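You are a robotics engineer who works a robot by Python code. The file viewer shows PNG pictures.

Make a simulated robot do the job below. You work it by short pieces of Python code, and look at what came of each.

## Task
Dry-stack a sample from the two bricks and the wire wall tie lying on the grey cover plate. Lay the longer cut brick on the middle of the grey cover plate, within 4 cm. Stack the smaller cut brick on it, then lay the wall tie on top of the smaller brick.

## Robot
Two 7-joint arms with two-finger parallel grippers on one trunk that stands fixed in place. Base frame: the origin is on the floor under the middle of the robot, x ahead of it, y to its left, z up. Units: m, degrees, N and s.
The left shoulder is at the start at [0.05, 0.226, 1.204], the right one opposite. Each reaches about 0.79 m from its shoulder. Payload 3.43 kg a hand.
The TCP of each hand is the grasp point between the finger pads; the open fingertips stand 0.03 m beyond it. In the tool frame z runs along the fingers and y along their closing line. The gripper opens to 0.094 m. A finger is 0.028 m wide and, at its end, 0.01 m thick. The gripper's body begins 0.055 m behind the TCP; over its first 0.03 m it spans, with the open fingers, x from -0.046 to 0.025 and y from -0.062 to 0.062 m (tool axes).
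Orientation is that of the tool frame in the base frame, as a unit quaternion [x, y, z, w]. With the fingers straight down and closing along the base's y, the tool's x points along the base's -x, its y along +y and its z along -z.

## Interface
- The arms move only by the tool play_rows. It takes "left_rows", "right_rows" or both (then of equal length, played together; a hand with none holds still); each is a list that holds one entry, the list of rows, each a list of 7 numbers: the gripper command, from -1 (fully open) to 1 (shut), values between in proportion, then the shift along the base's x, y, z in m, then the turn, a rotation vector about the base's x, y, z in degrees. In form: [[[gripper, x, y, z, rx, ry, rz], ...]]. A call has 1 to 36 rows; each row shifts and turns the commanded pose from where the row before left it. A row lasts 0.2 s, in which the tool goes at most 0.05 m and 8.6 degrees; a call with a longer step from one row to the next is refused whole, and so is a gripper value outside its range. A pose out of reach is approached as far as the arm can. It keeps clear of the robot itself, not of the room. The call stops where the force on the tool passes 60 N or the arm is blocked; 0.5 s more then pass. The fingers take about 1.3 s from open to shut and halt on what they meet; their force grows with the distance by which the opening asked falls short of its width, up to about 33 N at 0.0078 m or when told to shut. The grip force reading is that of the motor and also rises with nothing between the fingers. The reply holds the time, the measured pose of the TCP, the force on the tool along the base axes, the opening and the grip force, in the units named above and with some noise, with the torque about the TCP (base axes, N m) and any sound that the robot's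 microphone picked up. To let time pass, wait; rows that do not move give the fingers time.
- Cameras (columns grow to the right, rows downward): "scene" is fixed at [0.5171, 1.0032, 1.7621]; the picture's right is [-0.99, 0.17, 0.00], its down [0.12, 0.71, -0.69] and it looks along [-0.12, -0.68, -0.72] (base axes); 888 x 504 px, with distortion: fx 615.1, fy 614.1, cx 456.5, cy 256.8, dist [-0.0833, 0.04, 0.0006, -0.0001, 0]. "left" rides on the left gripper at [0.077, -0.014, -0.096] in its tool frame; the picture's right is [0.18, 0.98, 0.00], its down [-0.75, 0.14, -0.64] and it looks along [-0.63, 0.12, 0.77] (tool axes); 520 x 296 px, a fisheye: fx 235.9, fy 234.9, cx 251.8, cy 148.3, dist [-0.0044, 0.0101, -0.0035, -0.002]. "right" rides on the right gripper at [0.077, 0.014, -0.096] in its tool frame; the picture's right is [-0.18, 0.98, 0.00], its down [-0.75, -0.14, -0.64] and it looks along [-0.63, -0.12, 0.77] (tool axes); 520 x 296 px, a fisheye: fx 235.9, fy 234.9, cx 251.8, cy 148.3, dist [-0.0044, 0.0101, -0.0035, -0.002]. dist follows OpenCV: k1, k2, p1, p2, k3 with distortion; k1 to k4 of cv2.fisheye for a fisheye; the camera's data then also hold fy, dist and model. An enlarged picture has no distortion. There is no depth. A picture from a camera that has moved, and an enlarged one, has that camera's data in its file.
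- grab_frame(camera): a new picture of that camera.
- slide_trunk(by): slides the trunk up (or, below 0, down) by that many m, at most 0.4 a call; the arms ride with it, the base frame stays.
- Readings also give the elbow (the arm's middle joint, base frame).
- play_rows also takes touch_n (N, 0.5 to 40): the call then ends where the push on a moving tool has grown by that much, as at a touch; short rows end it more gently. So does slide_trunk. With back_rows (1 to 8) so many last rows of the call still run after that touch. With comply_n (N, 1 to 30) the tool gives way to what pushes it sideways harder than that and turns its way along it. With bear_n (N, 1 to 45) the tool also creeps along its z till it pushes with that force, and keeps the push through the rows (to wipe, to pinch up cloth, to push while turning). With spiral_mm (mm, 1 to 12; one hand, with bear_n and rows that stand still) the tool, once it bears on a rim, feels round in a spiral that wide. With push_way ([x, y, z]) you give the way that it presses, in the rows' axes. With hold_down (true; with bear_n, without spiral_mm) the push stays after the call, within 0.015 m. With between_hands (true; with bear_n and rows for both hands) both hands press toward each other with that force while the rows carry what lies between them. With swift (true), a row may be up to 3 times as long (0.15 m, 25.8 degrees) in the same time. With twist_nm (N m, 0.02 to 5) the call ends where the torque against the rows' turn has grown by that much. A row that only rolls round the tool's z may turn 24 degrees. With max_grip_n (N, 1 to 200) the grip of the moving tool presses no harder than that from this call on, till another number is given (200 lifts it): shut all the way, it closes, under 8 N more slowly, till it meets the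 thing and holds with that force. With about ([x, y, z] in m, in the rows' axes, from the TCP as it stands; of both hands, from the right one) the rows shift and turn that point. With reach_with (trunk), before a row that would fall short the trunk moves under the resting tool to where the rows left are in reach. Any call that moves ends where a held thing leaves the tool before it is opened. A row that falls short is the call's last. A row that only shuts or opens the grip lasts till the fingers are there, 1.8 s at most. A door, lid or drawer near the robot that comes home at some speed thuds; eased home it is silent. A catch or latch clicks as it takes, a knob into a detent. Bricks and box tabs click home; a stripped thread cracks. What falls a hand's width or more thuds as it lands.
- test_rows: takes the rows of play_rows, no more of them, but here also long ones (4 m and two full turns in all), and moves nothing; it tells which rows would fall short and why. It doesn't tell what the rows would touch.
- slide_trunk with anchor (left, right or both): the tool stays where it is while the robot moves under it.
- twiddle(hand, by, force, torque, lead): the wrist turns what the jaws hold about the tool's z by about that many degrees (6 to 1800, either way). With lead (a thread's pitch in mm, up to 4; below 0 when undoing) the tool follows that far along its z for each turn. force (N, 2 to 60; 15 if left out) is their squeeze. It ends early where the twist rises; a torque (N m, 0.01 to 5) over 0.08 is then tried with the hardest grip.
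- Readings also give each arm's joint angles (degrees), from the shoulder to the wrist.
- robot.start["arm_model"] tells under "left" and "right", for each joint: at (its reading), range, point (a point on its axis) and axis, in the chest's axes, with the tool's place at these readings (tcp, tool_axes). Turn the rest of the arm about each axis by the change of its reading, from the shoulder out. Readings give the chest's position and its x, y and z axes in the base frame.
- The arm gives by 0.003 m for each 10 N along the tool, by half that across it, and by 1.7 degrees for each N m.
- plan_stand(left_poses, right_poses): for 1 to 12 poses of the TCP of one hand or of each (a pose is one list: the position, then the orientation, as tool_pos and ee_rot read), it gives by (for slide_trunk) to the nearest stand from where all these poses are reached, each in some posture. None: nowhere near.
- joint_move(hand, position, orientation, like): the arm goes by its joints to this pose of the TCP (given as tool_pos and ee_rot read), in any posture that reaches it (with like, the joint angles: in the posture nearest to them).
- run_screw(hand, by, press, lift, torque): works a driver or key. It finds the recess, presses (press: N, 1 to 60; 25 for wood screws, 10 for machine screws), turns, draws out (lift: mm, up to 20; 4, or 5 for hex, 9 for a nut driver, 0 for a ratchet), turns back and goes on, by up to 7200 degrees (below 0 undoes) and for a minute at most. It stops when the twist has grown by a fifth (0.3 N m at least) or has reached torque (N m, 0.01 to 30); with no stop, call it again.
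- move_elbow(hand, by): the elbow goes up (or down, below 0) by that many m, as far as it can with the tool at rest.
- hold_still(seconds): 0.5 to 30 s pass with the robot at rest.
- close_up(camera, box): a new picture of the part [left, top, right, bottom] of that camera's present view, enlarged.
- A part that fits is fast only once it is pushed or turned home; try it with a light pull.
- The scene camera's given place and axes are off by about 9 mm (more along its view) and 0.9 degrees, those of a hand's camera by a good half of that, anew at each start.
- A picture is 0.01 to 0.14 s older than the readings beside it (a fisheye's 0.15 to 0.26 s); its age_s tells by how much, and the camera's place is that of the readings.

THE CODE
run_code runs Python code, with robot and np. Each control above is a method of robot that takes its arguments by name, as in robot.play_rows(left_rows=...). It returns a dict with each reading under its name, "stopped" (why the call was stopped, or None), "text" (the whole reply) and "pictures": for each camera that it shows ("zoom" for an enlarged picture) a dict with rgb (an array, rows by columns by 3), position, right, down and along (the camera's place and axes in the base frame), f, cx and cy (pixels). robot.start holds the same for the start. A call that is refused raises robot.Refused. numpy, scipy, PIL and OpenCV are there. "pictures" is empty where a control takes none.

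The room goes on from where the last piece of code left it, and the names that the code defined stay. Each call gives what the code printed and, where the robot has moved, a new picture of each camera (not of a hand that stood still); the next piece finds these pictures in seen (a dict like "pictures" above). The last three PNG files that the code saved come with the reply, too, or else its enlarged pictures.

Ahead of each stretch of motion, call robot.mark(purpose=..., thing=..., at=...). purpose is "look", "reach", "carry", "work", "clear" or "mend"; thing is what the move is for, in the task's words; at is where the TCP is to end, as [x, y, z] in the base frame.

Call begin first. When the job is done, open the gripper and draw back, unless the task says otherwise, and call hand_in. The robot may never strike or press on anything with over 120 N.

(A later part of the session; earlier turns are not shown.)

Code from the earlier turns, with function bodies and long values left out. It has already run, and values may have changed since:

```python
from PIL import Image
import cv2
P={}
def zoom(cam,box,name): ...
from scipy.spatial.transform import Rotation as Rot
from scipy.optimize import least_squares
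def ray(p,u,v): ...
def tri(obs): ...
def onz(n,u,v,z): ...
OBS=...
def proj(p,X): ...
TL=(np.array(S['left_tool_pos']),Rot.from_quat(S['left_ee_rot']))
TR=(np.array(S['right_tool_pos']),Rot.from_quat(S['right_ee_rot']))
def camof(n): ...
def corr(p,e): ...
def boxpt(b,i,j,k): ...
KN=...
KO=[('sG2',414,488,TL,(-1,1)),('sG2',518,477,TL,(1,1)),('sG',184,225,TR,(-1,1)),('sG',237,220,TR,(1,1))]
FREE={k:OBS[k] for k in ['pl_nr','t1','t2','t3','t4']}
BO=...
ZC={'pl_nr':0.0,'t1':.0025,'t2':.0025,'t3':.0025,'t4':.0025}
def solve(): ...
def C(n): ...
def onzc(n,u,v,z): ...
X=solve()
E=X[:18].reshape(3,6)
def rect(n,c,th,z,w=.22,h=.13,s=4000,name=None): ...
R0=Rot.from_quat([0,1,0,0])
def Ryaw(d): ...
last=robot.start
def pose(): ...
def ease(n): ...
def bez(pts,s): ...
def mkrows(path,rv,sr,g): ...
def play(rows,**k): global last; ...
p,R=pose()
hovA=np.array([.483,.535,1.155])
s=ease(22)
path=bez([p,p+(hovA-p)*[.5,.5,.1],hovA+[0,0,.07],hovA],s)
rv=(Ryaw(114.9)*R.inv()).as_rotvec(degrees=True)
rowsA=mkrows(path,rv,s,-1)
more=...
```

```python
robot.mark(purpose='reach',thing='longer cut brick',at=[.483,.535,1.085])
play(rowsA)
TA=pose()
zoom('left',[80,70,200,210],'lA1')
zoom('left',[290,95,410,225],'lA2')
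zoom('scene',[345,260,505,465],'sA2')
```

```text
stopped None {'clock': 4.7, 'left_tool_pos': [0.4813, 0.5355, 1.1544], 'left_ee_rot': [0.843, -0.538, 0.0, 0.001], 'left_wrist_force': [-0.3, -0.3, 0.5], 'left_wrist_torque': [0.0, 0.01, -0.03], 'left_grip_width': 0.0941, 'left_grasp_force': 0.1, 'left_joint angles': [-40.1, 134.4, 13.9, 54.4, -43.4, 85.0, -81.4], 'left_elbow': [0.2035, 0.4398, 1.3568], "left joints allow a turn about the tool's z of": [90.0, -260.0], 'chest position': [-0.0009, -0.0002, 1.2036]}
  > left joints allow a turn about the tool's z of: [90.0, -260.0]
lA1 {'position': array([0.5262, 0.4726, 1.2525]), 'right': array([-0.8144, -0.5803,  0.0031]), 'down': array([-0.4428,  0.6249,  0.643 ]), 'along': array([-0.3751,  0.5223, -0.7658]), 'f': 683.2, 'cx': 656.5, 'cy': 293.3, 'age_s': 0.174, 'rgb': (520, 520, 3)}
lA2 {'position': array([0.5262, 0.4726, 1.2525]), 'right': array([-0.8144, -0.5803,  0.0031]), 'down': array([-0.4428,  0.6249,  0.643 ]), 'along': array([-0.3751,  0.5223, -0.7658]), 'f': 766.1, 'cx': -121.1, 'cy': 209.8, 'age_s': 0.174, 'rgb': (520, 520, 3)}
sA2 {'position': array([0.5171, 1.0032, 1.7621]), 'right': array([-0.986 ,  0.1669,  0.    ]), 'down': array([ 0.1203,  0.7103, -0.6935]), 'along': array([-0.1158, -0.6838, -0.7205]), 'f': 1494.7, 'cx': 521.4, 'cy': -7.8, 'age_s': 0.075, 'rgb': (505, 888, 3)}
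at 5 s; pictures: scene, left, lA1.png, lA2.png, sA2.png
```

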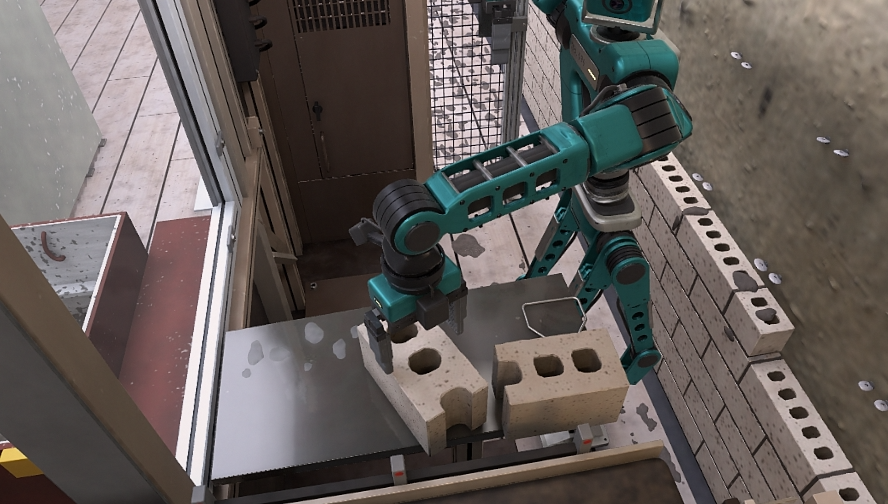

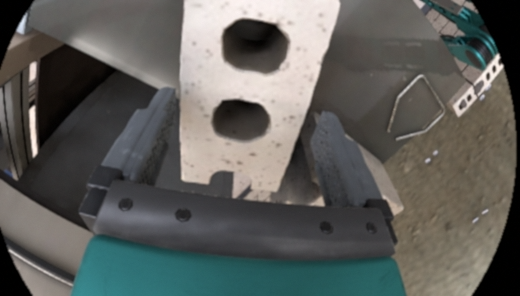

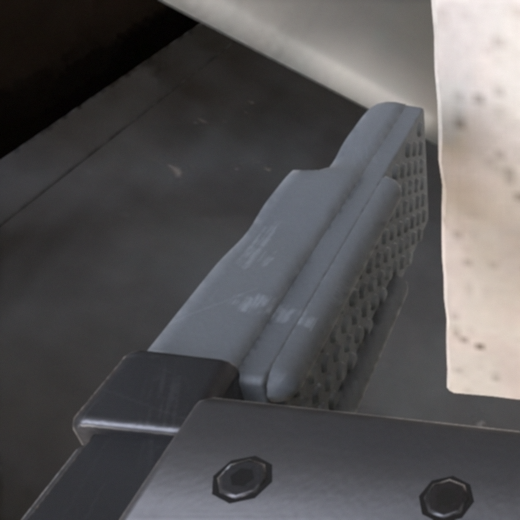

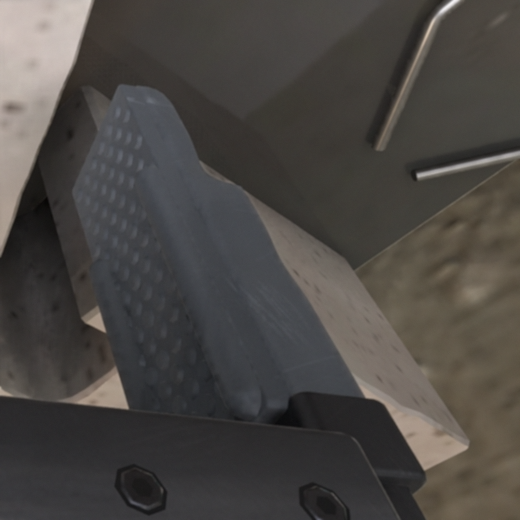

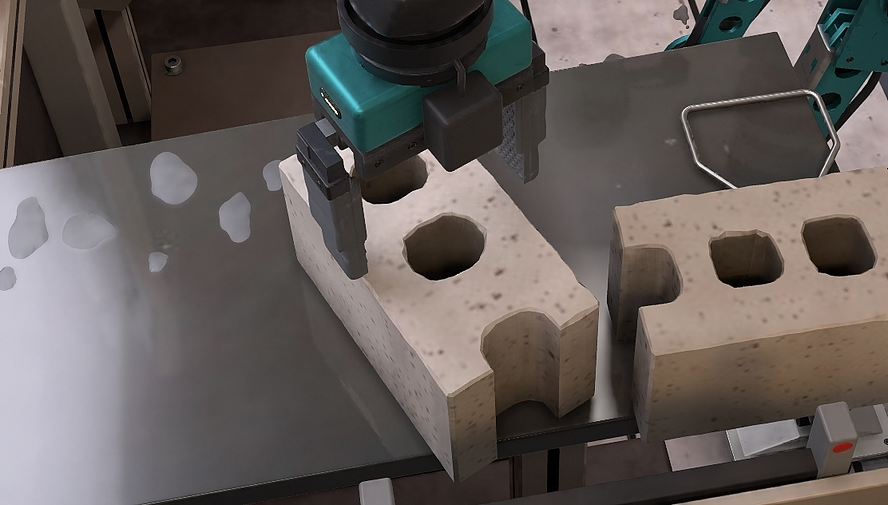

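```python
zoom('left',[160,0,350,200],'lA3')
zoom('scene',[360,310,490,385],'sA3')
zoom('left',[375,60,465,150],'lA4')
g=robot.grab_frame(camera='left');print(g['text']);print(g.keys())
```

```text
lA3 {'position': array([0.5262, 0.4726, 1.2525]), 'right': array([-0.8144, -0.5803,  0.0031]), 'down': array([-0.4428,  0.6249,  0.643 ]), 'along': array([-0.3751,  0.5223, -0.7658]), 'f': 506.9, 'cx': 250.2, 'cy': 399.1, 'age_s': 0.174, 'rgb': (520, 520, 3)}
sA3 {'position': array([0.5171, 1.0032, 1.7621]), 'right': array([-0.986 ,  0.1669,  0.    ]), 'down': array([ 0.1203,  0.7103, -0.6935]), 'along': array([-0.1158, -0.6838, -0.7205]), 'f': 4099.7, 'cx': 655.1, 'cy': -355.6, 'age_s': 0.075, 'rgb': (505, 888, 3)}
lA4 {'position': array([0.5262, 0.4726, 1.2525]), 'right': array([-0.8144, -0.5803,  0.0031]), 'down': array([-0.4428,  0.6249,  0.643 ]), 'along': array([-0.3751,  0.5223, -0.7658]), 'f': 652.9, 'cx': -376.2, 'cy': 443.0, 'age_s': 0.174, 'rgb': (520, 520, 3)}
taken
dict_keys(['stopped', 'text', 'taken', 'pictures'])
at 5 s; pictures: lA3.png, sA3.png, lA4.png
```

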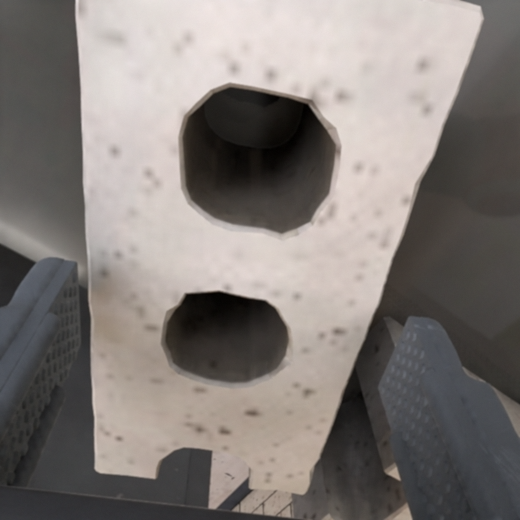

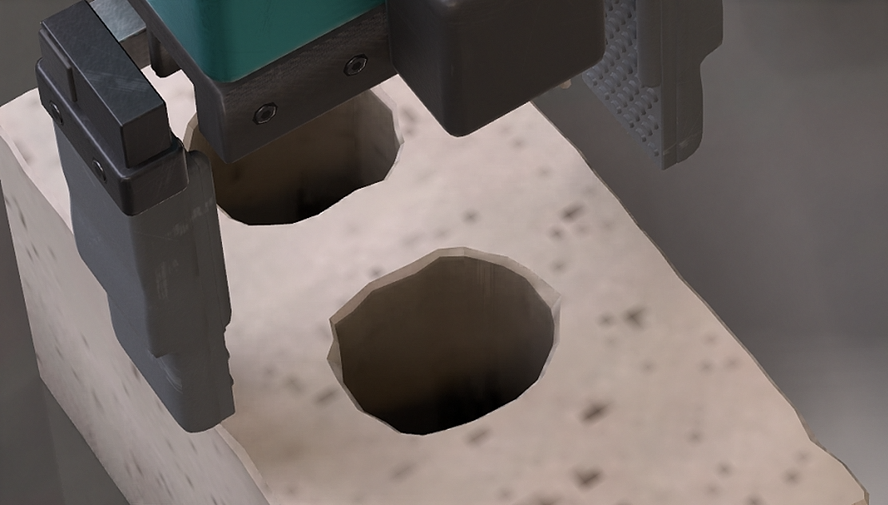

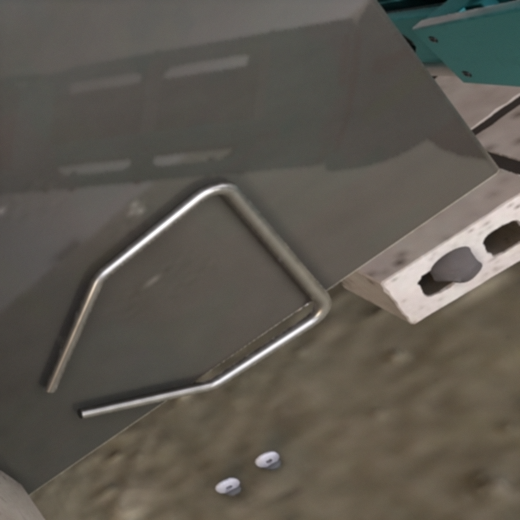

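```python
def match(n1,n2,c,th,z,pts,s=3000,half=.011,srch=.006):
    w,h=.24,.15
    ims=[]
    for n in (n1,n2):
        g=cv2.cvtColor(rect(n,c,th,z,w,h,s),cv2.COLOR_RGB2GRAY).astype(np.float32)
        ims.append(cv2.GaussianBlur(g,(0,0),1.5)-cv2.GaussianBlur(g,(0,0),7))
    H,W=ims[0].shape;out=[]
    hh=int(half*s);ss=int(srch*s)
    def w3(a,b): return np.array([c[0]+np.cos(th)*a-np.sin(th)*b,c[1]+np.sin(th)*a+np.cos(th)*b,z])
    for a,b in pts:
        u=int(round(W/2+a*s));v=int(round(H/2-b*s))
        t=ims[0][v-hh:v+hh+1,u-hh:u+hh+1];q=ims[1][v-hh-ss:v+hh+ss+1,u-hh-ss:u+hh+ss+1]
        m=cv2.matchTemplate(q,t,cv2.TM_CCOEFF_NORMED);j,i=np.unravel_index(m.argmax(),m.shape)
        if m.max()<.7 or min(i,j)==0 or max(i,j)==2*ss: print('skip',a,b,m.max());continue
        di=.5*(m[j,i-1]-m[j,i+1])/(m[j,i-1]-2*m[j,i]+m[j,i+1]);dj=.5*(m[j-1,i]-m[j+1,i])/(m[j-1,i]-2*m[j,i]+m[j+1,i])
        da=(i+di-ss)/s;db=-(j+dj-ss)/s
        print(a,b,round(float(m.max()),2),round(da*1e3,2),round(db*1e3,2))
        out.append([(n1,*proj(C(n1),w3(a,b))),(n2,*proj(C(n2),w3(a+da,b+db)))])
    return out
pts=[(a,b) for a in(-.06,-.04,-.015,.005,.03,.05,.07) for b in(-.032,.032)]+[(.048,0),(.048,.014),(-.017,.012),(-.072,0)]
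MA=match('sA','lA3',X[19:21],X[21],X[18]+X[24],pts,half=.007)
Image.fromarray(np.vstack([rect('sA',X[19:21],X[21],X[18]+X[24],h=.11),rect('lA3',X[19:21],X[21],X[18]+X[24],h=.11)])).save('cmp.png')
for x in (.014,-.014):
    for y in (-.047,.047):
        Xw=TA[0]+TA[1].apply([x,y,.03]);print(x,y,proj(C('sA3'),Xw),proj(C('lA1' if y<0 else 'lA2'),Xw))
```

```text
-0.06 -0.032 0.8 4.96 -3.89
-0.06 0.032 0.77 4.05 -3.11
-0.04 -0.032 0.96 5.21 -3.42
-0.04 0.032 0.91 4.14 -2.82
-0.015 -0.032 0.89 5.51 -2.97
-0.015 0.032 0.92 4.24 -2.52
0.005 -0.032 0.93 5.4 -2.61
0.005 0.032 0.95 4.39 -2.28
0.03 -0.032 0.86 5.73 -2.36
0.03 0.032 0.98 4.45 -1.86
0.05 -0.032 0.71 5.58 -2.03
0.05 0.032 0.91 4.47 -1.57
skip 0.07 -0.032 0.974406
0.07 0.032 0.98 4.54 -1.24
0.048 0 0.97 5.06 -1.72
0.048 0.014 0.99 4.89 -1.68
-0.017 0.012 0.83 4.32 -2.67
skip -0.072 0 0.6579757
0.014 -0.047 [157.0233 315.705 ] [429.6339  94.9426]
0.014 0.047 [574.8476  86.8781] [122.5188  72.5524]
-0.014 -0.047 [233.8324 419.7406] [433.0552 210.7625]
-0.014 0.047 [656.619  181.2716] [ 72.7213 184.7233]
at 5 s; pictures: cmp.png
```

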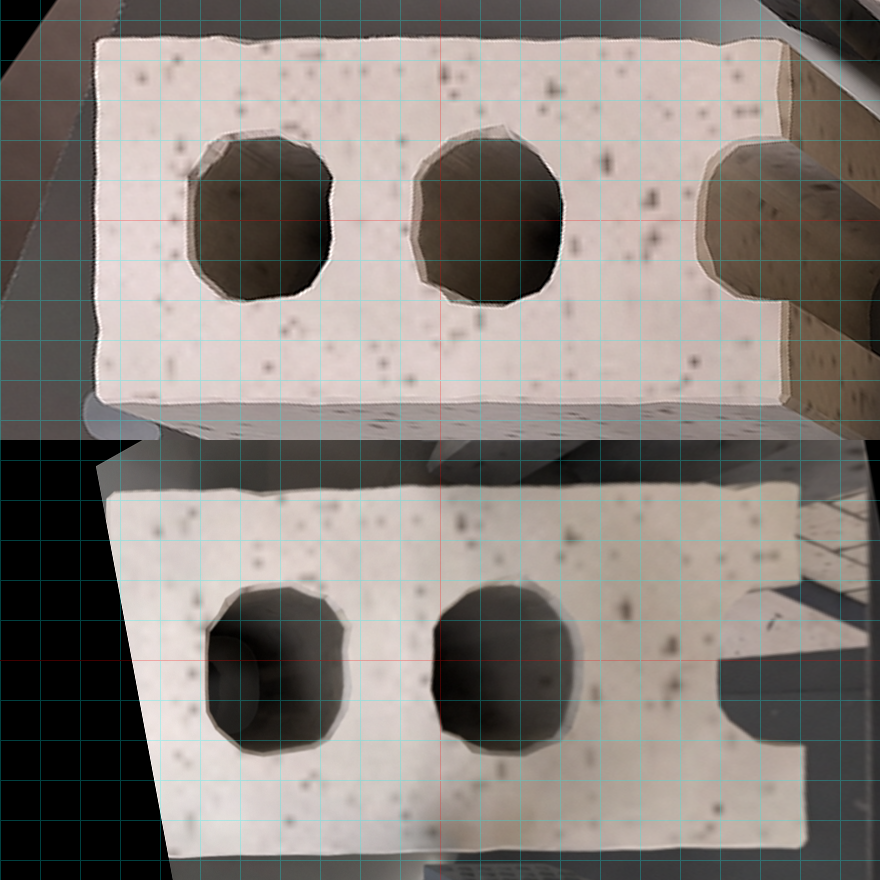

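```python
for nm,q in [('seen',seen.get('left')),('grab',g['pictures']['left']),('last',last['pictures'].get('left'))]:
    if q is not None: print(nm,q['position'],q['right'],q['along'],TA[1].inv().apply(q['position']-TA[0]))
print(TL[1].inv().apply(P['left0']['position']-TL[0]))
def camR(p):
    R=np.stack([p['right'],p['down'],p['along']],1);U,_,Vt=np.linalg.svd(R);return Rot.from_matrix(U@Vt)
print((TL[1].inv()*camR(P['left0'])).as_matrix());print((TA[1].inv()*camR(P['lA3'])).as_matrix())
for i in range(3): print(robot.grab_frame(camera='left')['pictures']['left']['position'])
```

```text
seen [0.5262 0.4726 1.2525] [-0.8144 -0.5803  0.0031] [-0.3751  0.5223 -0.7658] [ 0.0761 -0.0141 -0.098 ]
grab [0.5262 0.4726 1.2525] [-0.8144 -0.5803  0.0031] [-0.3751  0.5223 -0.7658] [ 0.0761 -0.0141 -0.098 ]
[ 0.0773 -0.0133 -0.0962]
[[ 0.1811 -0.7526 -0.6331]
 [ 0.9835  0.1391  0.116 ]
 [ 0.0008 -0.6436  0.7653]]
[[ 0.1833 -0.7525 -0.6325]
 [ 0.9831  0.1395  0.1189]
 [-0.0013 -0.6436  0.7654]]
[0.5262 0.4726 1.2525]
[0.5262 0.4726 1.2525]
[0.5262 0.4726 1.2525]
at 5 s; pictures: none, as the robot has not moved
```

```python
CT=np.array([.0769,-.0138,-.0963])
RCT=Rot.from_matrix(np.stack([(TL[1].inv()*camR(P['left0'])).as_matrix(),(TA[1].inv()*camR(P['lA3'])).as_matrix()])).mean()
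def toolof(p):
    R=camR(p)*RCT.inv();return p['position']-R.apply(CT),R
STOP={n:0 for n in ['l0','l1','l2','l3','lF1','lF2']};STOP.update({n:1 for n in ['lA1','lA2','lA3','lA4']})
TS=[toolof(P['left0']),toolof(P['lA3'])];print(TS[0][0],TS[1][0])
KN=[('lF1',423,107,0,(1,-1)),('lF1',428,215,0,(-1,-1)),('lF2',121,84,0,(1,1)),('lF2',72,192,0,(-1,1)),
    ('rF1',350,102,'R',(1,-1)),('rF1',441,297,'R',(-1,-1)),('rF2',136,130,'R',(1,1)),('rF2',134,342,'R',(-1,1)),
    ('sG2',298,272,0,(-1,-1)),('sG2',396,263,0,(1,-1)),('sG',142,133,'R',(-1,-1)),
    ('sA3',235,413,1,(-1,-1)),('sA3',662,171,1,(-1,1)),('sA3',583,82,1,(1,1))]
FREE={k:list(OBS[k]) for k in ['pl_nr','t1','t2','t3','t4']}
FREE['pl_nr']=[('sT',482,50),('l1',50,152),('lA4',499,171)]
FREE['t1'].append(('lA4',223,187));FREE['t2'].append(('lA4',324,308));FREE['t3'].append(('lA4',211,385));FREE['t4'].append(('lA4',100,277))
FREE['t5']=[('l1',344,348),('lA4',51,390)];FREE['t6']=[('l1',374,297),('lA4',82,413)]
FREE['spot']=[('sT',208,332),('l1',158,410),('lA4',136,209)]
ZC={'pl_nr':-0.001,'t1':.0025,'t2':.0025,'t3':.0025,'t4':.0025,'t5':.0025,'t6':.0025}
TOP={}
for i,m in enumerate(MA): FREE['a%d'%i]=m;TOP['a%d'%i]='A'
def solve2(verbose=True):
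    names=list(FREE);ns=len(TS)
    x0=np.concatenate([X[:33],np.zeros(6*ns)]+[tri(FREE[k])[0] for k in names])
    def unpack(x):
        E=x[:18].reshape(3,6);D=x[33:33+6*ns].reshape(-1,6)
        T=[(t[0]+d[:3],Rot.from_rotvec(d[3:])*t[1]) for t,d in zip(TS,D)];Cc={}
        def cp(n):
            if n not in Cc:
                q=corr(P[n],E[camof(n)])
                if n in STOP and STOP[n]<ns:
                    i=STOP[n];dR=Rot.from_rotvec(D[i][3:])
                    q['position']=T[i][0]+dR.apply(q['position']-TS[i][0])
                    for a in('right','down','along'):q[a]=dR.apply(q[a])
                Cc[n]=q
            return Cc[n]
        return E,D,T,cp
    def res(x):
        E,D,T,cp=unpack(x);z0=x[18];B={'A':np.r_[x[19:25],z0],'B':np.r_[x[25:31],z0]};hw,tz=x[31:33];F=x[33+6*ns:].reshape(-1,3)
        r=[]
        for n,u,v,t,(a,b) in KN:
            t=TR if t=='R' else T[t]
            r+=list((proj(cp(n),t[0]+t[1].apply([a*hw,b*.047,tz]))-[u,v])/2)
        for k,Xw in zip(names,F):
            for n,u,v in FREE[k]: r+=list((proj(cp(n),Xw)-[u,v])/(.5 if k in TOP else 1.5))
            if k in ZC: r.append((Xw[2]-z0-ZC[k])/.001)
            if k in TOP: r.append((Xw[2]-z0-B[TOP[k]][5]-.0005)/.0007)
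        for b,i,j,k,n,u,v in BO: r+=list((proj(cp(n),boxpt(B[b],i,j,k))-[u,v])/2)
        r+=list(E[0]/np.array([.005,.005,.009,.009,.009,.009]))
        for e in E[1:]: r+=list(e/np.array([.003,.003,.005,.005,.005,.005]))
        for d in D: r+=list(d/np.array([.0004]*3+[.001]*3))
        r+=[(hw-.014)/.0005,(tz-.03)/.0005]
        return np.array(r)
    s=least_squares(res,x0,loss='soft_l1',x_scale=.01,max_nfev=40)
    x=s.x;sd=np.sqrt(np.diag(np.linalg.inv(s.jac.T@s.jac)))
    E,D,T,cp=unpack(x)
    print('E',E);print('D',D);print('z0',x[18],sd[18]);print('A',x[19:25],np.degrees(x[21]),sd[19:25]);print('B',x[25:31],np.degrees(x[27]),sd[25:31]);print(x[31:33])
    F=dict(zip(names,x[33+6*ns:].reshape(-1,3)))
    for k in names:
        if k not in TOP: print(k,F[k])
    print('tops',np.array([F[k][2] for k in TOP]))
    if verbose: print(np.round(s.fun,1))
    return x,T,cp,F
X,T,C,F=solve2();E=X[:18].reshape(3,6)
def yawof(R): return (R*R0.inv()).as_euler('ZYX',degrees=True)
print(T[1][0],yawof(T[1][1]))
th=np.radians(yawof(T[1][1])[0]);zt=X[18]+X[24]
Image.fromarray(np.vstack([rect('sA',T[1][0],th,zt,h=.11),rect('lA3',T[1][0],th,zt,h=.11)])).save('cmp.png')
```

```text
[0.2215 0.2679 1.2903] [0.481  0.5363 1.1561]
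E [[ 0.0036  0.0005  0.0055  0.0101  0.0009  0.0072]
 [ 0.0026 -0.0009 -0.0047  0.0002 -0.0029  0.006 ]
 [-0.0031  0.0036 -0.0022  0.0004  0.011   0.0031]]
D [[ 0.0003 -0.0001 -0.0001 -0.0001 -0.0002  0.0007]
 [-0.0003 -0.0001  0.0001 -0.0003  0.0003 -0.0049]]
z0 1.020208946892712 0.0010816198947489434
A [0.4825 0.5388 2.0059 0.1716 0.09   0.0921] 114.93149936384184 [0.0007 0.0007 0.0042 0.0009 0.0008 0.0008]
B [0.3101 0.5851 0.0023 0.1514 0.0898 0.0906] 0.13076841423130056 [0.0007 0.0007 0.0038 0.0006 0.0007 0.0007]
[0.0137 0.0301]
pl_nr [0.2262 0.3502 1.0163]
t1 [0.3073 0.4118 1.0236]
t2 [0.2226 0.4115 1.0226]
t3 [0.2204 0.4555 1.0226]
t4 [0.3094 0.4548 1.0224]
t5 [0.2768 0.4967 1.0231]
t6 [0.2536 0.4965 1.0233]
spot [0.3214 0.4321 1.0196]
tops [1.1133 1.113  1.1132 1.1129 1.1131 1.1128 1.1129 1.1128 1.1129 1.1127 1.1127 1.1126 1.1126 1.1127 1.1127 1.1127]
[ 1.1  0.6  0.9  2.7 -2.4 -0.9 -1.5 -0.4  0.2 -0.4 -0.1  1.6  0.3  0.4 -0.9 -2.6  1.3 -0.   0.2 -0.3  0.1 -0.6  0.9 -1.3 -1.   1.1 -1.4 -0.9  1.5  0.3  1.2
  2.4  0.6 -2.1 -2.9 -0.2 -0.2 -0.5 -0.8 -0.   0.3 -0.5  0.3  0.8  0.1 -0.3 -1.8 -0.1  0.8  0.3 -0.5  0.6 -0.1 -0.4  0.  -0.3 -0.  -0.  -1.5  0.   0.6 -0.2
  0.1  0.1  0.   0.1  0.9  0.1  0.1 -0.3 -0.3 -0.2 -0.2 -0.2  0.1  0.4 -1.  -0.4 -0.4  0.7  0.6  0.1  0.5  0.7  0.3  0.7 -0.6 -0.9  0.3  0.4  0.1  0.7 -0.5
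  0.4  0.3  0.1  0.2 -0.1  0.2  0.1 -0.1  0.5 -0.4  0.3  0.3  0.1  0.1  0.5  0.1 -0.2 -0.2  0.5 -0.4  0.3  0.3  0.1  0.   0.5 -0.1 -0.3 -0.2  0.1 -0.3  0.2
  0.3  0.1  0.   0.5 -0.1 -0.3 -0.2  0.1 -0.  -0.   0.   0.  -0.1  0.4 -0.2 -0.4 -0.1 -0.2  0.  -0.1 -0.1  0.  -0.3  0.2 -0.2 -0.3 -0.  -0.4  0.4 -0.2 -0.4
 -0.1 -0.2  0.2 -0.2 -0.2 -0.  -0.1 -0.4  0.2  0.3  0.1 -0.1  0.2 -0.5  1.6  1.1 -0.3  0.2  0.6  0.2 -0.2 -0.1 -0.1  0.4 -0.1 -0.   0.3  0.6  0.2 -0.3 -0.1
 -1.7 -0.2  0.1  0.4  0.2 -0.4  0.  -1.9  0.8  2.3 -0.2 -0.  -0.4  1.  -0.7  0.2 -0.  -0.2 -0.2  0.3  0.1  0.7  0.2 -1.3  0.3  0.3 -1.3  0.5  0.6 -1.   0.2
 -0.7  0.  -0.3 -0.1 -0.4  0.4  0.7  0.1  0.6  1.1  0.1  0.8  0.9 -0.3 -0.9  0.  -0.6  1.2 -1.   1.2 -0.4  0.1  2.2  0.6  0.8 -0.1 -0.3 -0.1 -0.2  0.7 -0.7
 -0.2  0.2 -0.3  0.3 -4.9 -0.5  0.1]
[0.4807 0.5362 1.1562] [114.6922   0.083    0.1782]
at 5 s; pictures: cmp.png
```

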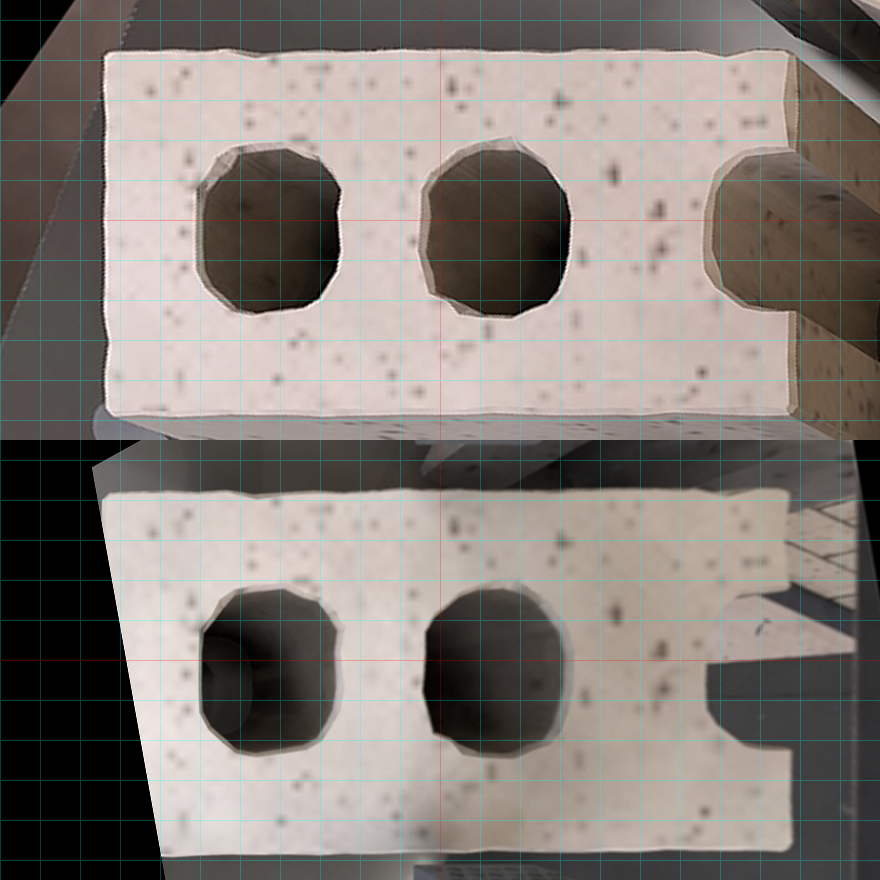

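```python
robot.mark(purpose='reach',thing='longer cut brick',at=[.4835,.5375,1.087])
dz=[.003,.004]+[.005]*12+[.002]
rows=[[-1,0,0,-d,0,0,0] for d in dz]
rows[0][1:3]=[.0018,.0009];rows[1][1:3]=[.0007,.0003];rows[0][6]=.15
play(rows,touch_n=10)
if last['stopped'] is None and last['left_tool_pos'][2]<1.092:
    play([[1,0,0,0,0,0,0]])
```

```text
stopped stopped in row 11 (left hand): the force on the tool changed by as much as was asked; the commanded pose now lies on the row's line, as far along as the tool got {'clock': 7.4, 'left_tool_pos': [0.4851, 0.5354, 1.1159], 'left_ee_rot': [0.842, -0.539, -0.001, 0.002], 'left_wrist_force': [0.1, 0.0, 3.4], 'left_wrist_torque': [-0.05, 0.1, 0.01], 'left_grip_width': 0.0941, 'left_grasp_force': 0.1, 'left_joint angles': [-43.3, 133.0, 13.8, 56.8, -43.7, 80.0, -80.8], 'left_elbow': [0.2083, 0.4444, 1.3463], "left joints allow a turn about the tool's z of": [90.0, -260.0], 'chest position': [-0.0011, -0.0005, 1.2035]}
  > left joints allow a turn about the tool's z of: [90.0, -260.0]
  > stopped in row 11 (left hand): the force on the tool changed by as much as was asked; the commanded pose now lies on the row's line, as far along as the tool got
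at 7 s; pictures: scene, left
```

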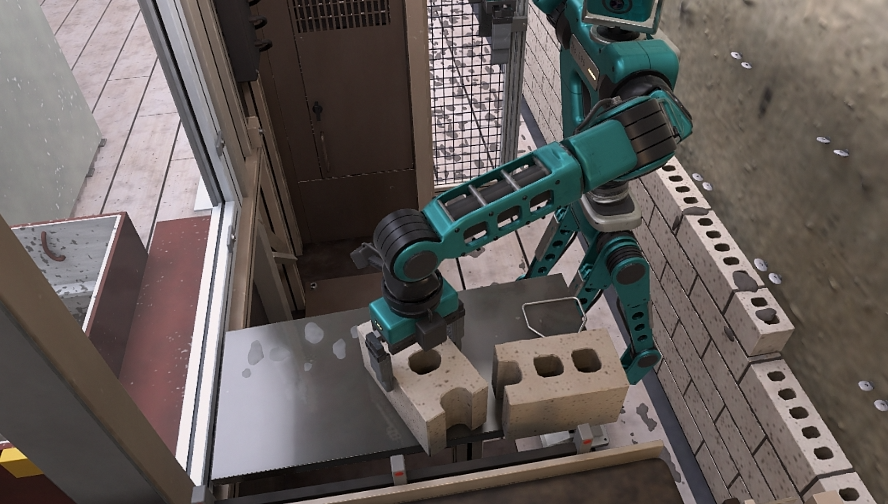

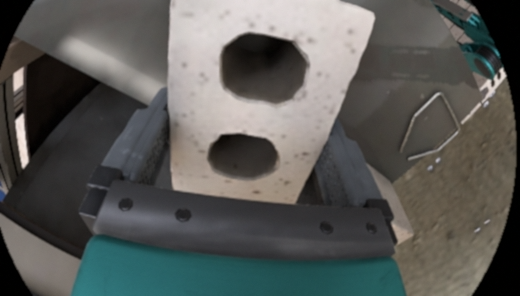

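```python
zoom('left',[130,80,210,170],'lB1')
zoom('left',[295,100,375,190],'lB2')
zoom('scene',[355,325,485,400],'sA4')
t=toolof(P['lB1']);print(t[0],yawof(t[1]))
```

```text
lB1 {'position': array([0.5295, 0.4735, 1.2135]), 'right': array([-0.8148, -0.5797,  0.0046]), 'down': array([-0.4416,  0.6257,  0.6431]), 'along': array([-0.3758,  0.5219, -0.7658]), 'f': 1203.1, 'cx': 721.0, 'cy': 397.5, 'age_s': 0.161, 'rgb': (520, 520, 3)}
lB2 {'position': array([0.5295, 0.4735, 1.2135]), 'right': array([-0.8148, -0.5797,  0.0046]), 'down': array([-0.4416,  0.6257,  0.6431]), 'along': array([-0.3758,  0.5219, -0.7658]), 'f': 1214.0, 'cx': -207.8, 'cy': 279.6, 'age_s': 0.161, 'rgb': (520, 520, 3)}
sA4 {'position': array([0.5171, 1.0032, 1.7621]), 'right': array([-0.986 ,  0.1669,  0.    ]), 'down': array([ 0.1203,  0.7103, -0.6935]), 'along': array([-0.1158, -0.6838, -0.7205]), 'f': 4085.8, 'cx': 688.0, 'cy': -454.1, 'age_s': 0.096, 'rgb': (505, 888, 3)}
[0.4843 0.5371 1.1171] [114.9357   0.0852   0.2411]
at 7 s; pictures: lB1.png, lB2.png, sA4.png
```

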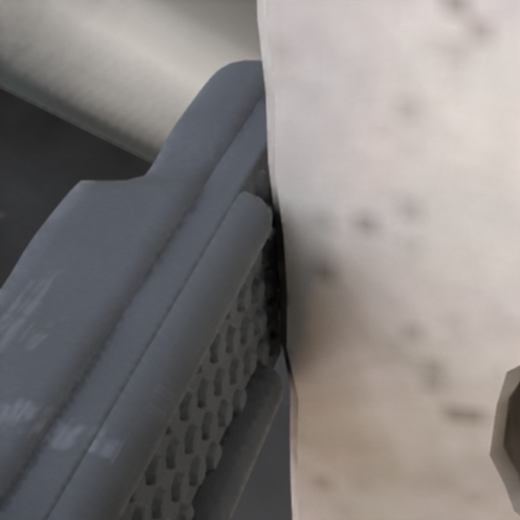

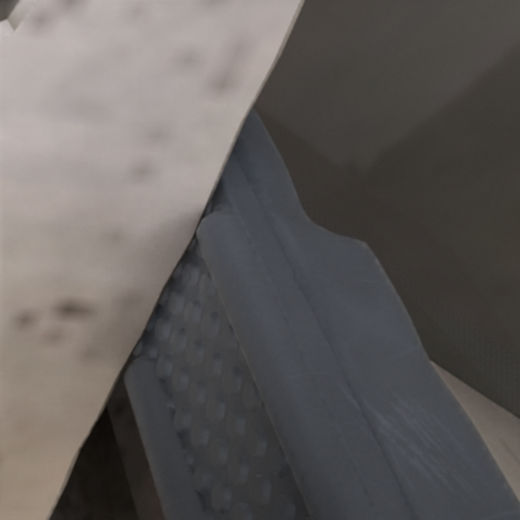

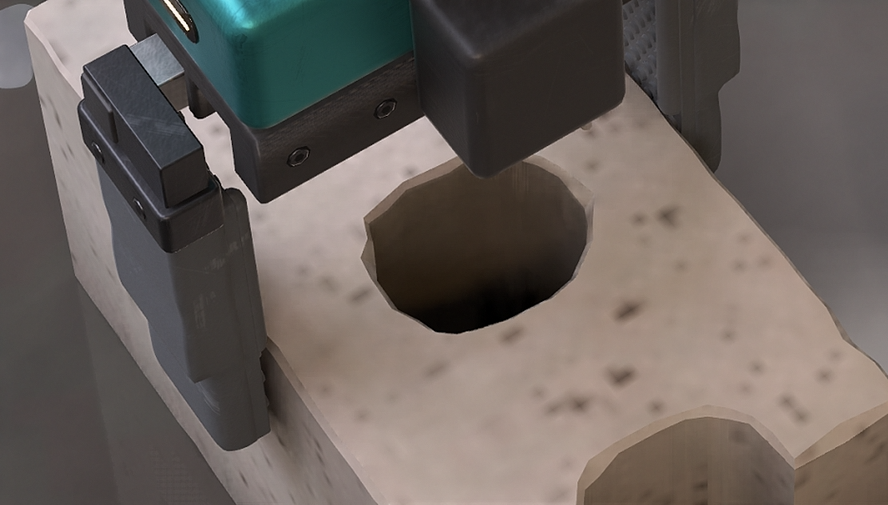

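```python
robot.mark(purpose='reach',thing='longer cut brick',at=[.484,.537,1.117])
play([[1,0,0,0,0,0,0]])
pc=np.array([onzc(*a,X[18]) for a in [('sP1',356,200),('sP2',321,335),('sT',482,50),('l2',274,118)]]);print(pc,pc.mean(0))
MID=pc.mean(0)
def poly(c,th,L,W,n=30):
    cs=[boxpt([c[0],c[1],th,L,W,0,0],i,j,0)[:2] for i,j in[(1,1),(1,-1),(-1,-1),(-1,1)]]
    return np.vstack([np.linspace(cs[i],cs[(i+1)%4],n) for i in range(4)])
from scipy.spatial.distance import cdist
pB=poly(X[25:27],X[27],.152,.09)
p=np.array([.4838,.5373,1.117])
n=20;tt=np.linspace(0,1,n+1)
def sm(t,a,b):
    u=np.clip((t-a)/(b-a),0,1);return u*u*(3-2*u)
sxy=sm(tt,.15,.85);sr=sm(tt,.3,.97)
path=bez([p,p+[.02,-.02,0],[MID[0],MID[1],p[2]]],sxy)
path[:,2]+=.028*sm(tt,0,.3)-.012*sm(tt,.7,1)
print([round(cdist(poly(path[i],np.radians(114.9+67*sr[i]),.176,.09),pB).min(),3) for i in range(n+1)])
rowsC=mkrows(path,np.array([0,0,67.]),sr,1)
print(robot.test_rows(left_rows=[rowsC])['text'])
```

```text
stopped None {'clock': 8.5, 'left_tool_pos': [0.485, 0.5359, 1.118], 'left_ee_rot': [0.843, -0.538, 0.001, 0.0], 'left_wrist_force': [-5.6, -0.2, 5.3], 'left_mean force': [0.24, 0.29, 2.96], 'left_wrist_torque': [-0.23, -0.51, 0.01], 'left_grip_width': 0.0918, 'left_grasp_force': 33.1, 'left_joint angles': [-42.7, 132.9, 13.6, 57.5, -44.0, 79.7, -80.5], 'left_elbow': [0.2092, 0.4436, 1.3417], "left joints allow a turn about the tool's z of": [90.0, -260.0], 'chest position': [-0.0009, -0.0003, 1.2035]}
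  > left joints allow a turn about the tool's z of: [90.0, -260.0]
[[0.7644 0.3817 1.0202]
 [0.7636 0.6198 1.0202]
 [0.2283 0.3533 1.0202]
 [0.2198 0.6074 1.0202]] [0.494  0.4906 1.0202]
[np.float64(0.02), np.float64(0.02), np.float64(0.02), np.float64(0.02), np.float64(0.02), np.float64(0.022), np.float64(0.024), np.float64(0.026), np.float64(0.025), np.float64(0.023), np.float64(0.02), np.float64(0.016), np.float64(0.022), np.float64(0.028), np.float64(0.03), np.float64(0.029), np.float64(0.026), np.float64(0.023), np.float64(0.02), np.float64(0.02), np.float64(0.02)]
max step 0.006790575161820016 7.479394074404089
every row is in reach
at 8 s; pictures: scene
```

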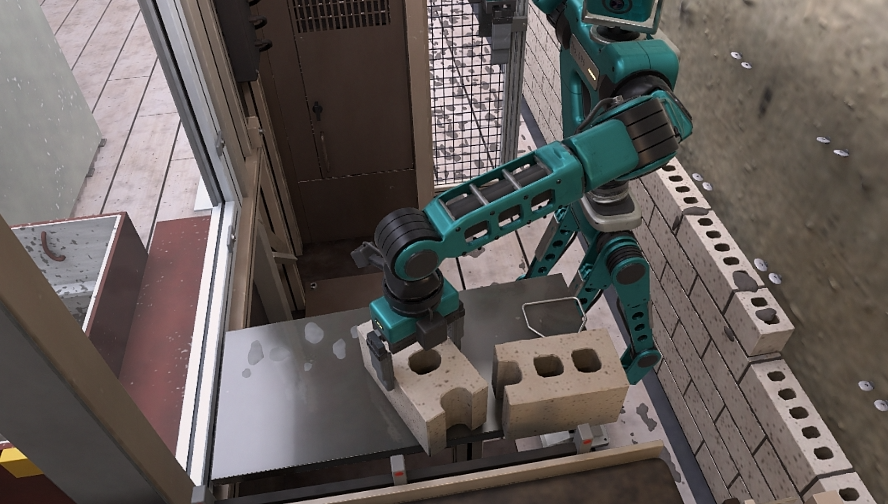

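```python
zoom('left',[130,80,210,170],'lC1')
zoom('left',[295,100,375,190],'lC2')
zoom('scene',[355,325,485,400],'sA5')
t=toolof(P['lC1']);print(t[0],yawof(t[1]))
```

```text
lC1 {'position': array([0.5278, 0.4723, 1.214 ]), 'right': array([-0.8146, -0.58  ,  0.0003]), 'down': array([-0.445 ,  0.6254,  0.641 ]), 'along': array([-0.372 ,  0.522 , -0.7675]), 'f': 1203.1, 'cx': 721.0, 'cy': 397.5, 'age_s': 0.189, 'rgb': (520, 520, 3)}
lC2 {'position': array([0.5278, 0.4723, 1.214 ]), 'right': array([-0.8146, -0.58  ,  0.0003]), 'down': array([-0.445 ,  0.6254,  0.641 ]), 'along': array([-0.372 ,  0.522 , -0.7675]), 'f': 1214.0, 'cx': -207.8, 'cy': 279.6, 'age_s': 0.189, 'rgb': (520, 520, 3)}
sA5 {'position': array([0.5171, 1.0032, 1.7621]), 'right': array([-0.986 ,  0.1669,  0.    ]), 'down': array([ 0.1203,  0.7103, -0.6935]), 'along': array([-0.1158, -0.6838, -0.7205]), 'f': 4085.8, 'cx': 688.0, 'cy': -454.1, 'age_s': 0.09, 'rgb': (505, 888, 3)}
[0.483  0.5359 1.1174] [114.9522   0.1934  -0.0298]
at 8 s; pictures: lC1.png, lC2.png, sA5.png
```

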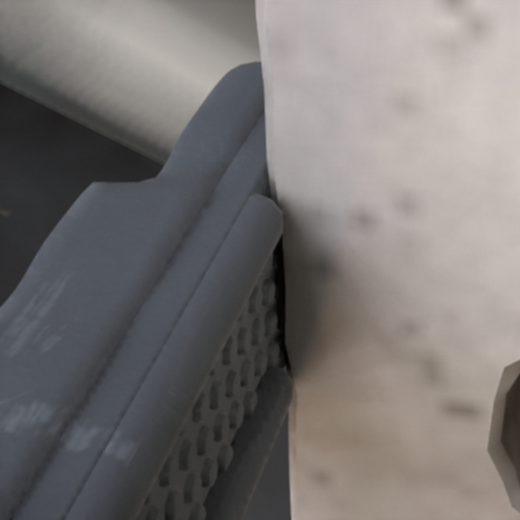

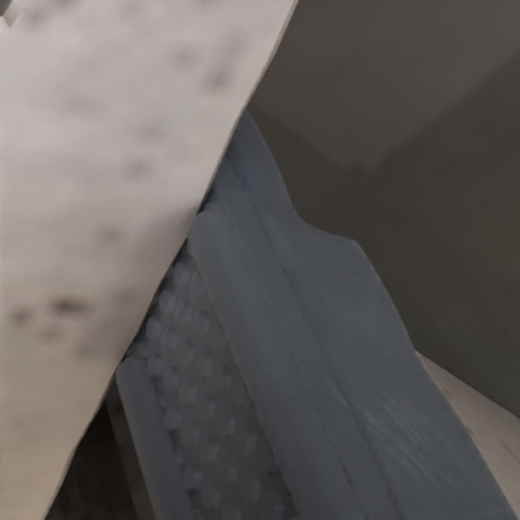

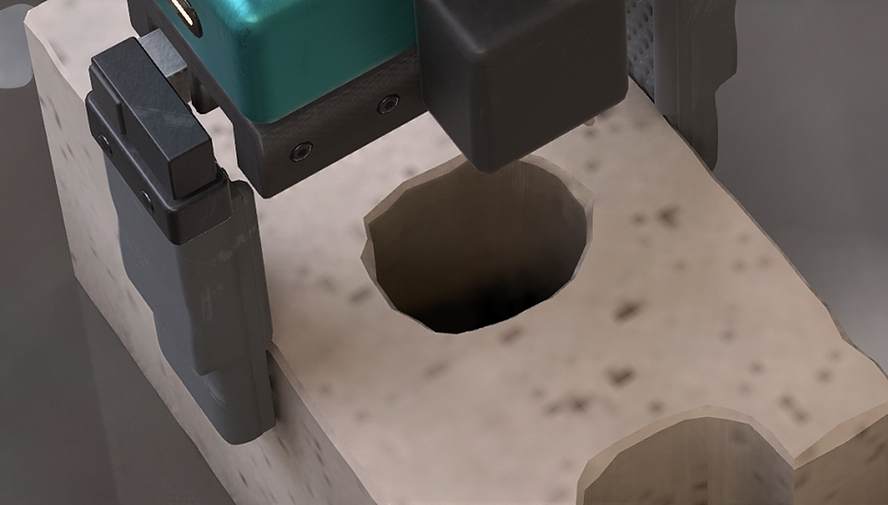

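```python
robot.mark(purpose='carry',thing='longer cut brick',at=[float(MID[0]),float(MID[1]),1.118])
s=ease(6)
rows=[[1,0,0,float(.026*d),0,0,0] for d in np.diff(s)]
play(rows)
zoom('scene',[345,260,505,465],'sA6')
```

```text
stopped stopped in row 6 (left hand): the held thing left the tool; the commanded pose is now the measured one {'clock': 10.9, 'left_tool_pos': [0.485, 0.5355, 1.1429], 'left_ee_rot': [0.842, -0.54, 0.001, 0.002], 'left_wrist_force': [0.7, 0.2, 1.9], 'left_wrist_torque': [0.13, -0.14, 0.0], 'left_grip_width': 0.0578, 'left_grasp_force': 0.0, 'left_joint angles': [-41.6, 134.0, 14.1, 54.6, -43.3, 83.4, -81.6], 'left_elbow': [0.2078, 0.4405, 1.3515], "left joints allow a turn about the tool's z of": [90.0, -260.0], 'chest position': [-0.0009, -0.0002, 1.2036]}
  > left joints allow a turn about the tool's z of: [90.0, -260.0]
  > stopped in row 6 (left hand): the held thing left the tool; the commanded pose is now the measured one
sA6 {'position': array([0.5171, 1.0032, 1.7621]), 'right': array([-0.986 ,  0.1669,  0.    ]), 'down': array([ 0.1203,  0.7103, -0.6935]), 'along': array([-0.1158, -0.6838, -0.7205]), 'f': 1494.7, 'cx': 521.4, 'cy': -7.8, 'age_s': 0.094, 'rgb': (505, 888, 3)}
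at 11 s; pictures: scene, left, sA6.png
```

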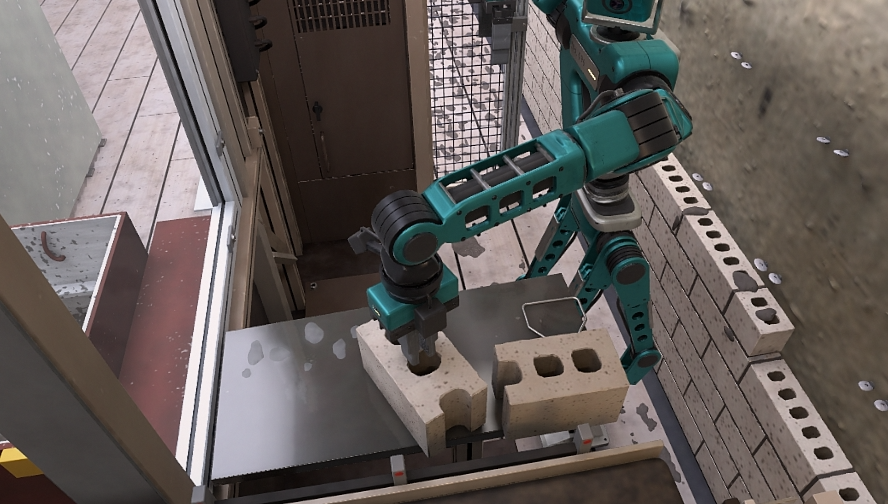

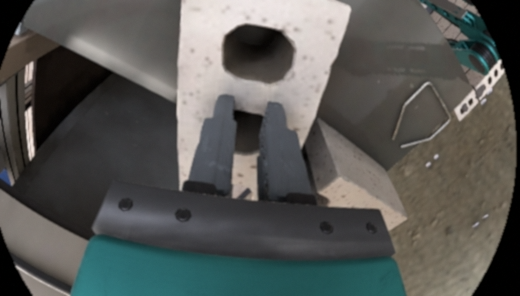

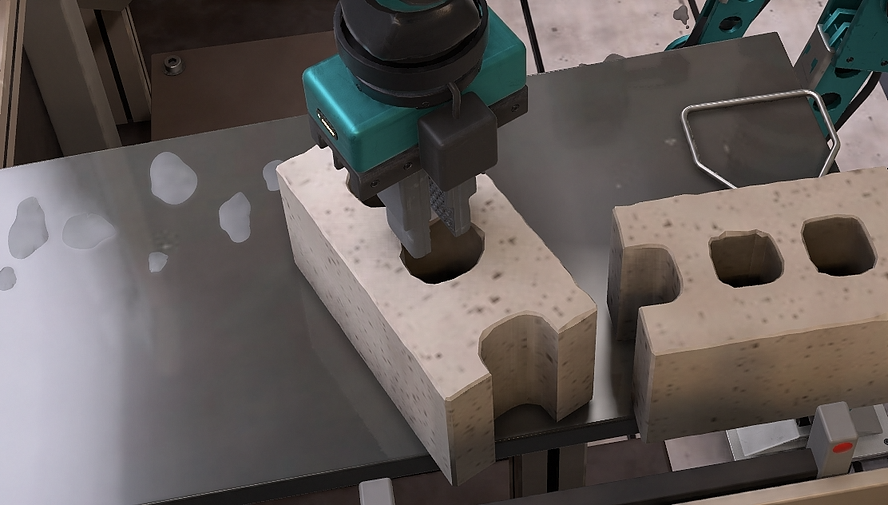

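```python
print(last['text'])
zoom('left',[185,85,315,205],'lD1')
zoom('left',[160,0,360,200],'lD3')
zoom('scene',[355,315,485,390],'sA7')
t=toolof(P['lD1']);print(t[0],yawof(t[1]))
```

```text
clock: 10.9
left_tool_pos: [0.485, 0.5355, 1.1429]
left_ee_rot: [0.842, -0.54, 0.001, 0.002]
left_wrist_force: [0.7, 0.2, 1.9]
left_wrist_torque: [0.13, -0.14, 0.0]
left_grip_width: 0.0578
left_grasp_force: 0.0
left_joint angles: [-41.6, 134.0, 14.1, 54.6, -43.3, 83.4, -81.6]
left_elbow: [0.2078, 0.4405, 1.3515]
right_tool_pos: [0.2826, 0.0317, 1.2901]
right_ee_rot: [0.0, 1.0, 0.001, 0.0]
right_wrist_force: [0.6, -0.3, -0.3]
right_wrist_torque: [0.03, 0.01, 0.0]
right_grip_width: 0.094
right_grasp_force: 0.0
right_joint angles: [132.7, 9.2, -81.7, 92.4, -46.4, 100.6, -89.2]
right_elbow: [0.2728, -0.2554, 1.4118]
left joints allow a turn about the tool's z of: [90.0, -260.0]
trunk travel left (down, up): [-0.232, 0.035]
chest position: [-0.0009, -0.0002, 1.2036]
chest axes: [[1.0, 0.0, 0.0], [0.0, 1.0, 0.0], [0.0, 0.0, 1.0]]
stopped in row 6 (left hand): the held thing left the tool; the commanded pose is now the measured one
lD1 {'position': array([0.529 , 0.4733, 1.2392]), 'right': array([-0.8162, -0.5778,  0.0025]), 'down': array([-0.4421,  0.6273,  0.6412]), 'along': array([-0.3721,  0.5222, -0.7674]), 'f': 896.0, 'cx': 267.3, 'cy': 273.7, 'age_s': 0.159, 'rgb': (520, 520, 3)}
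lD3 {'position': array([0.529 , 0.4733, 1.2392]), 'right': array([-0.8162, -0.5778,  0.0025]), 'down': array([-0.4421,  0.6273,  0.6412]), 'along': array([-0.3721,  0.5222, -0.7674]), 'f': 489.2, 'cx': 235.1, 'cy': 396.7, 'age_s': 0.159, 'rgb': (520, 520, 3)}
sA7 {'position': array([0.5171, 1.0032, 1.7621]), 'right': array([-0.986 ,  0.1669,  0.    ]), 'down': array([ 0.1203,  0.7103, -0.6935]), 'along': array([-0.1158, -0.6838, -0.7205]), 'f': 4095.1, 'cx': 688.3, 'cy': -388.4, 'age_s': 0.094, 'rgb': (505, 888, 3)}
[0.4842 0.5369 1.1427] [114.7979   0.2032   0.0965]
at 11 s; pictures: lD1.png, lD3.png, sA7.png
```

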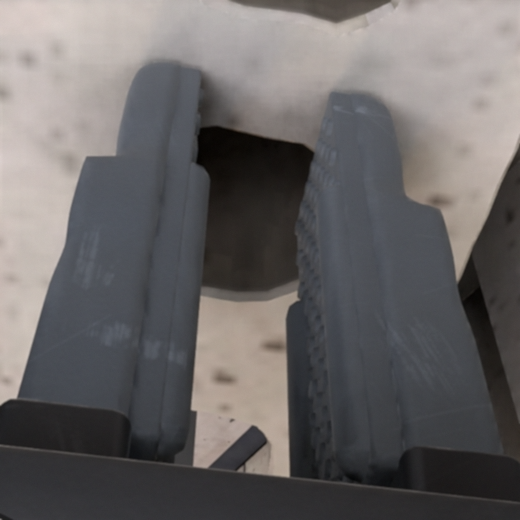

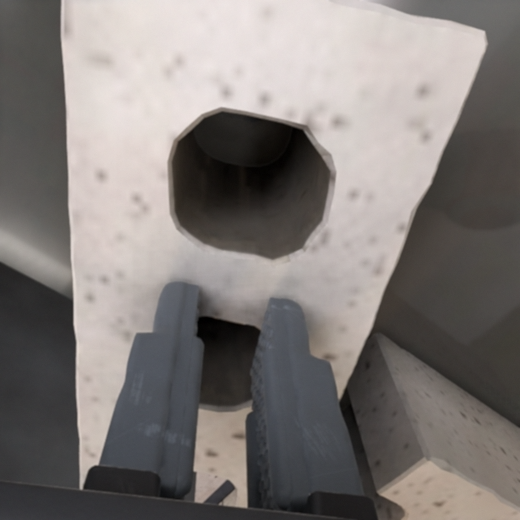

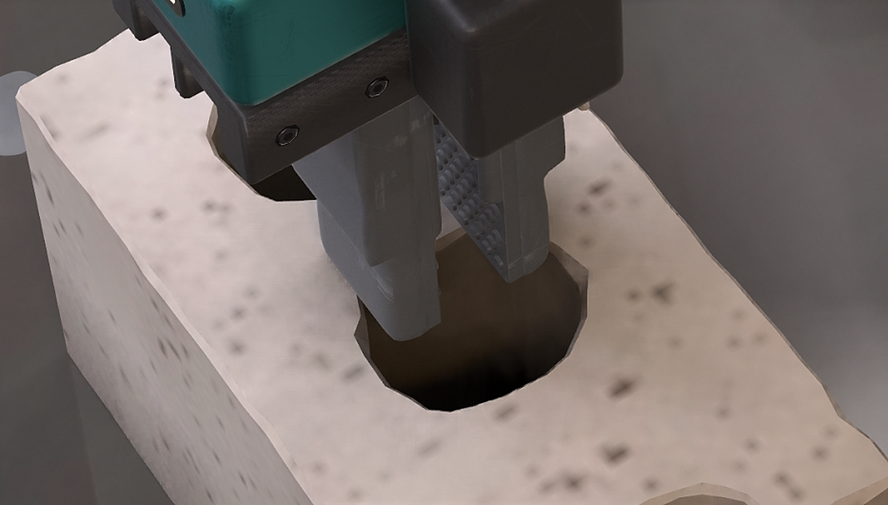

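```python
def CC(n):
    # hand-camera picture with the calibration of stop 1 carried along
    if n[0]=='s': return corr(P[n],E[0])
    q=corr(P[n],E[1]);return q
def rect_tool(n,x0,s=8000):
    p=CC(n);t=toolof(P[n])
    yy,zz=np.meshgrid(np.arange(-.04,.04,1/s),np.arange(-.04,.04,1/s))
    Xw=t[0]+t[1].apply(np.stack([np.full_like(yy,x0),yy,zz],-1).reshape(-1,3)).reshape(*yy.shape,3)
    uv=proj(p,Xw).astype(np.float32);im=cv2.remap(p['rgb'],uv[0],uv[1],cv2.INTER_CUBIC)
    im=(255*(im/255.)**.6).astype(np.uint8);ov=im.copy()
    for k in range(0,im.shape[0],int(.005*s)):
        col=(255,0,0) if k==im.shape[0]//2 else (0,255,255)
        cv2.line(ov,(k,0),(k,9999),col,1);cv2.line(ov,(0,k),(9999,k),col,1)
    return cv2.addWeighted(im,.75,ov,.25,0)
Image.fromarray(rect_tool('lD1',.0135)).save('fing.png')
M2=match('sA','sA6',X[19:21],X[21],1.1128,[(a,b) for a in(.005,.03,.05,.07) for b in(-.032,.032)]+[(-.06,-.032),(-.04,-.032),(-.015,-.032)],half=.008,srch=.008)
```

```text
0.005 -0.032 0.93 0.98 -2.12
0.005 0.032 0.83 1.05 -2.06
0.03 -0.032 0.94 1.1 -2.02
0.03 0.032 0.98 0.96 -2.06
0.05 -0.032 0.88 0.92 -1.93
0.05 0.032 0.97 0.97 -2.0
0.07 -0.032 0.99 1.09 -1.94
0.07 0.032 0.99 0.98 -1.94
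-0.06 -0.032 0.94 1.05 -2.26
-0.04 -0.032 0.96 1.11 -2.16
-0.015 -0.032 0.95 1.04 -2.18
at 11 s; pictures: fing.png
```

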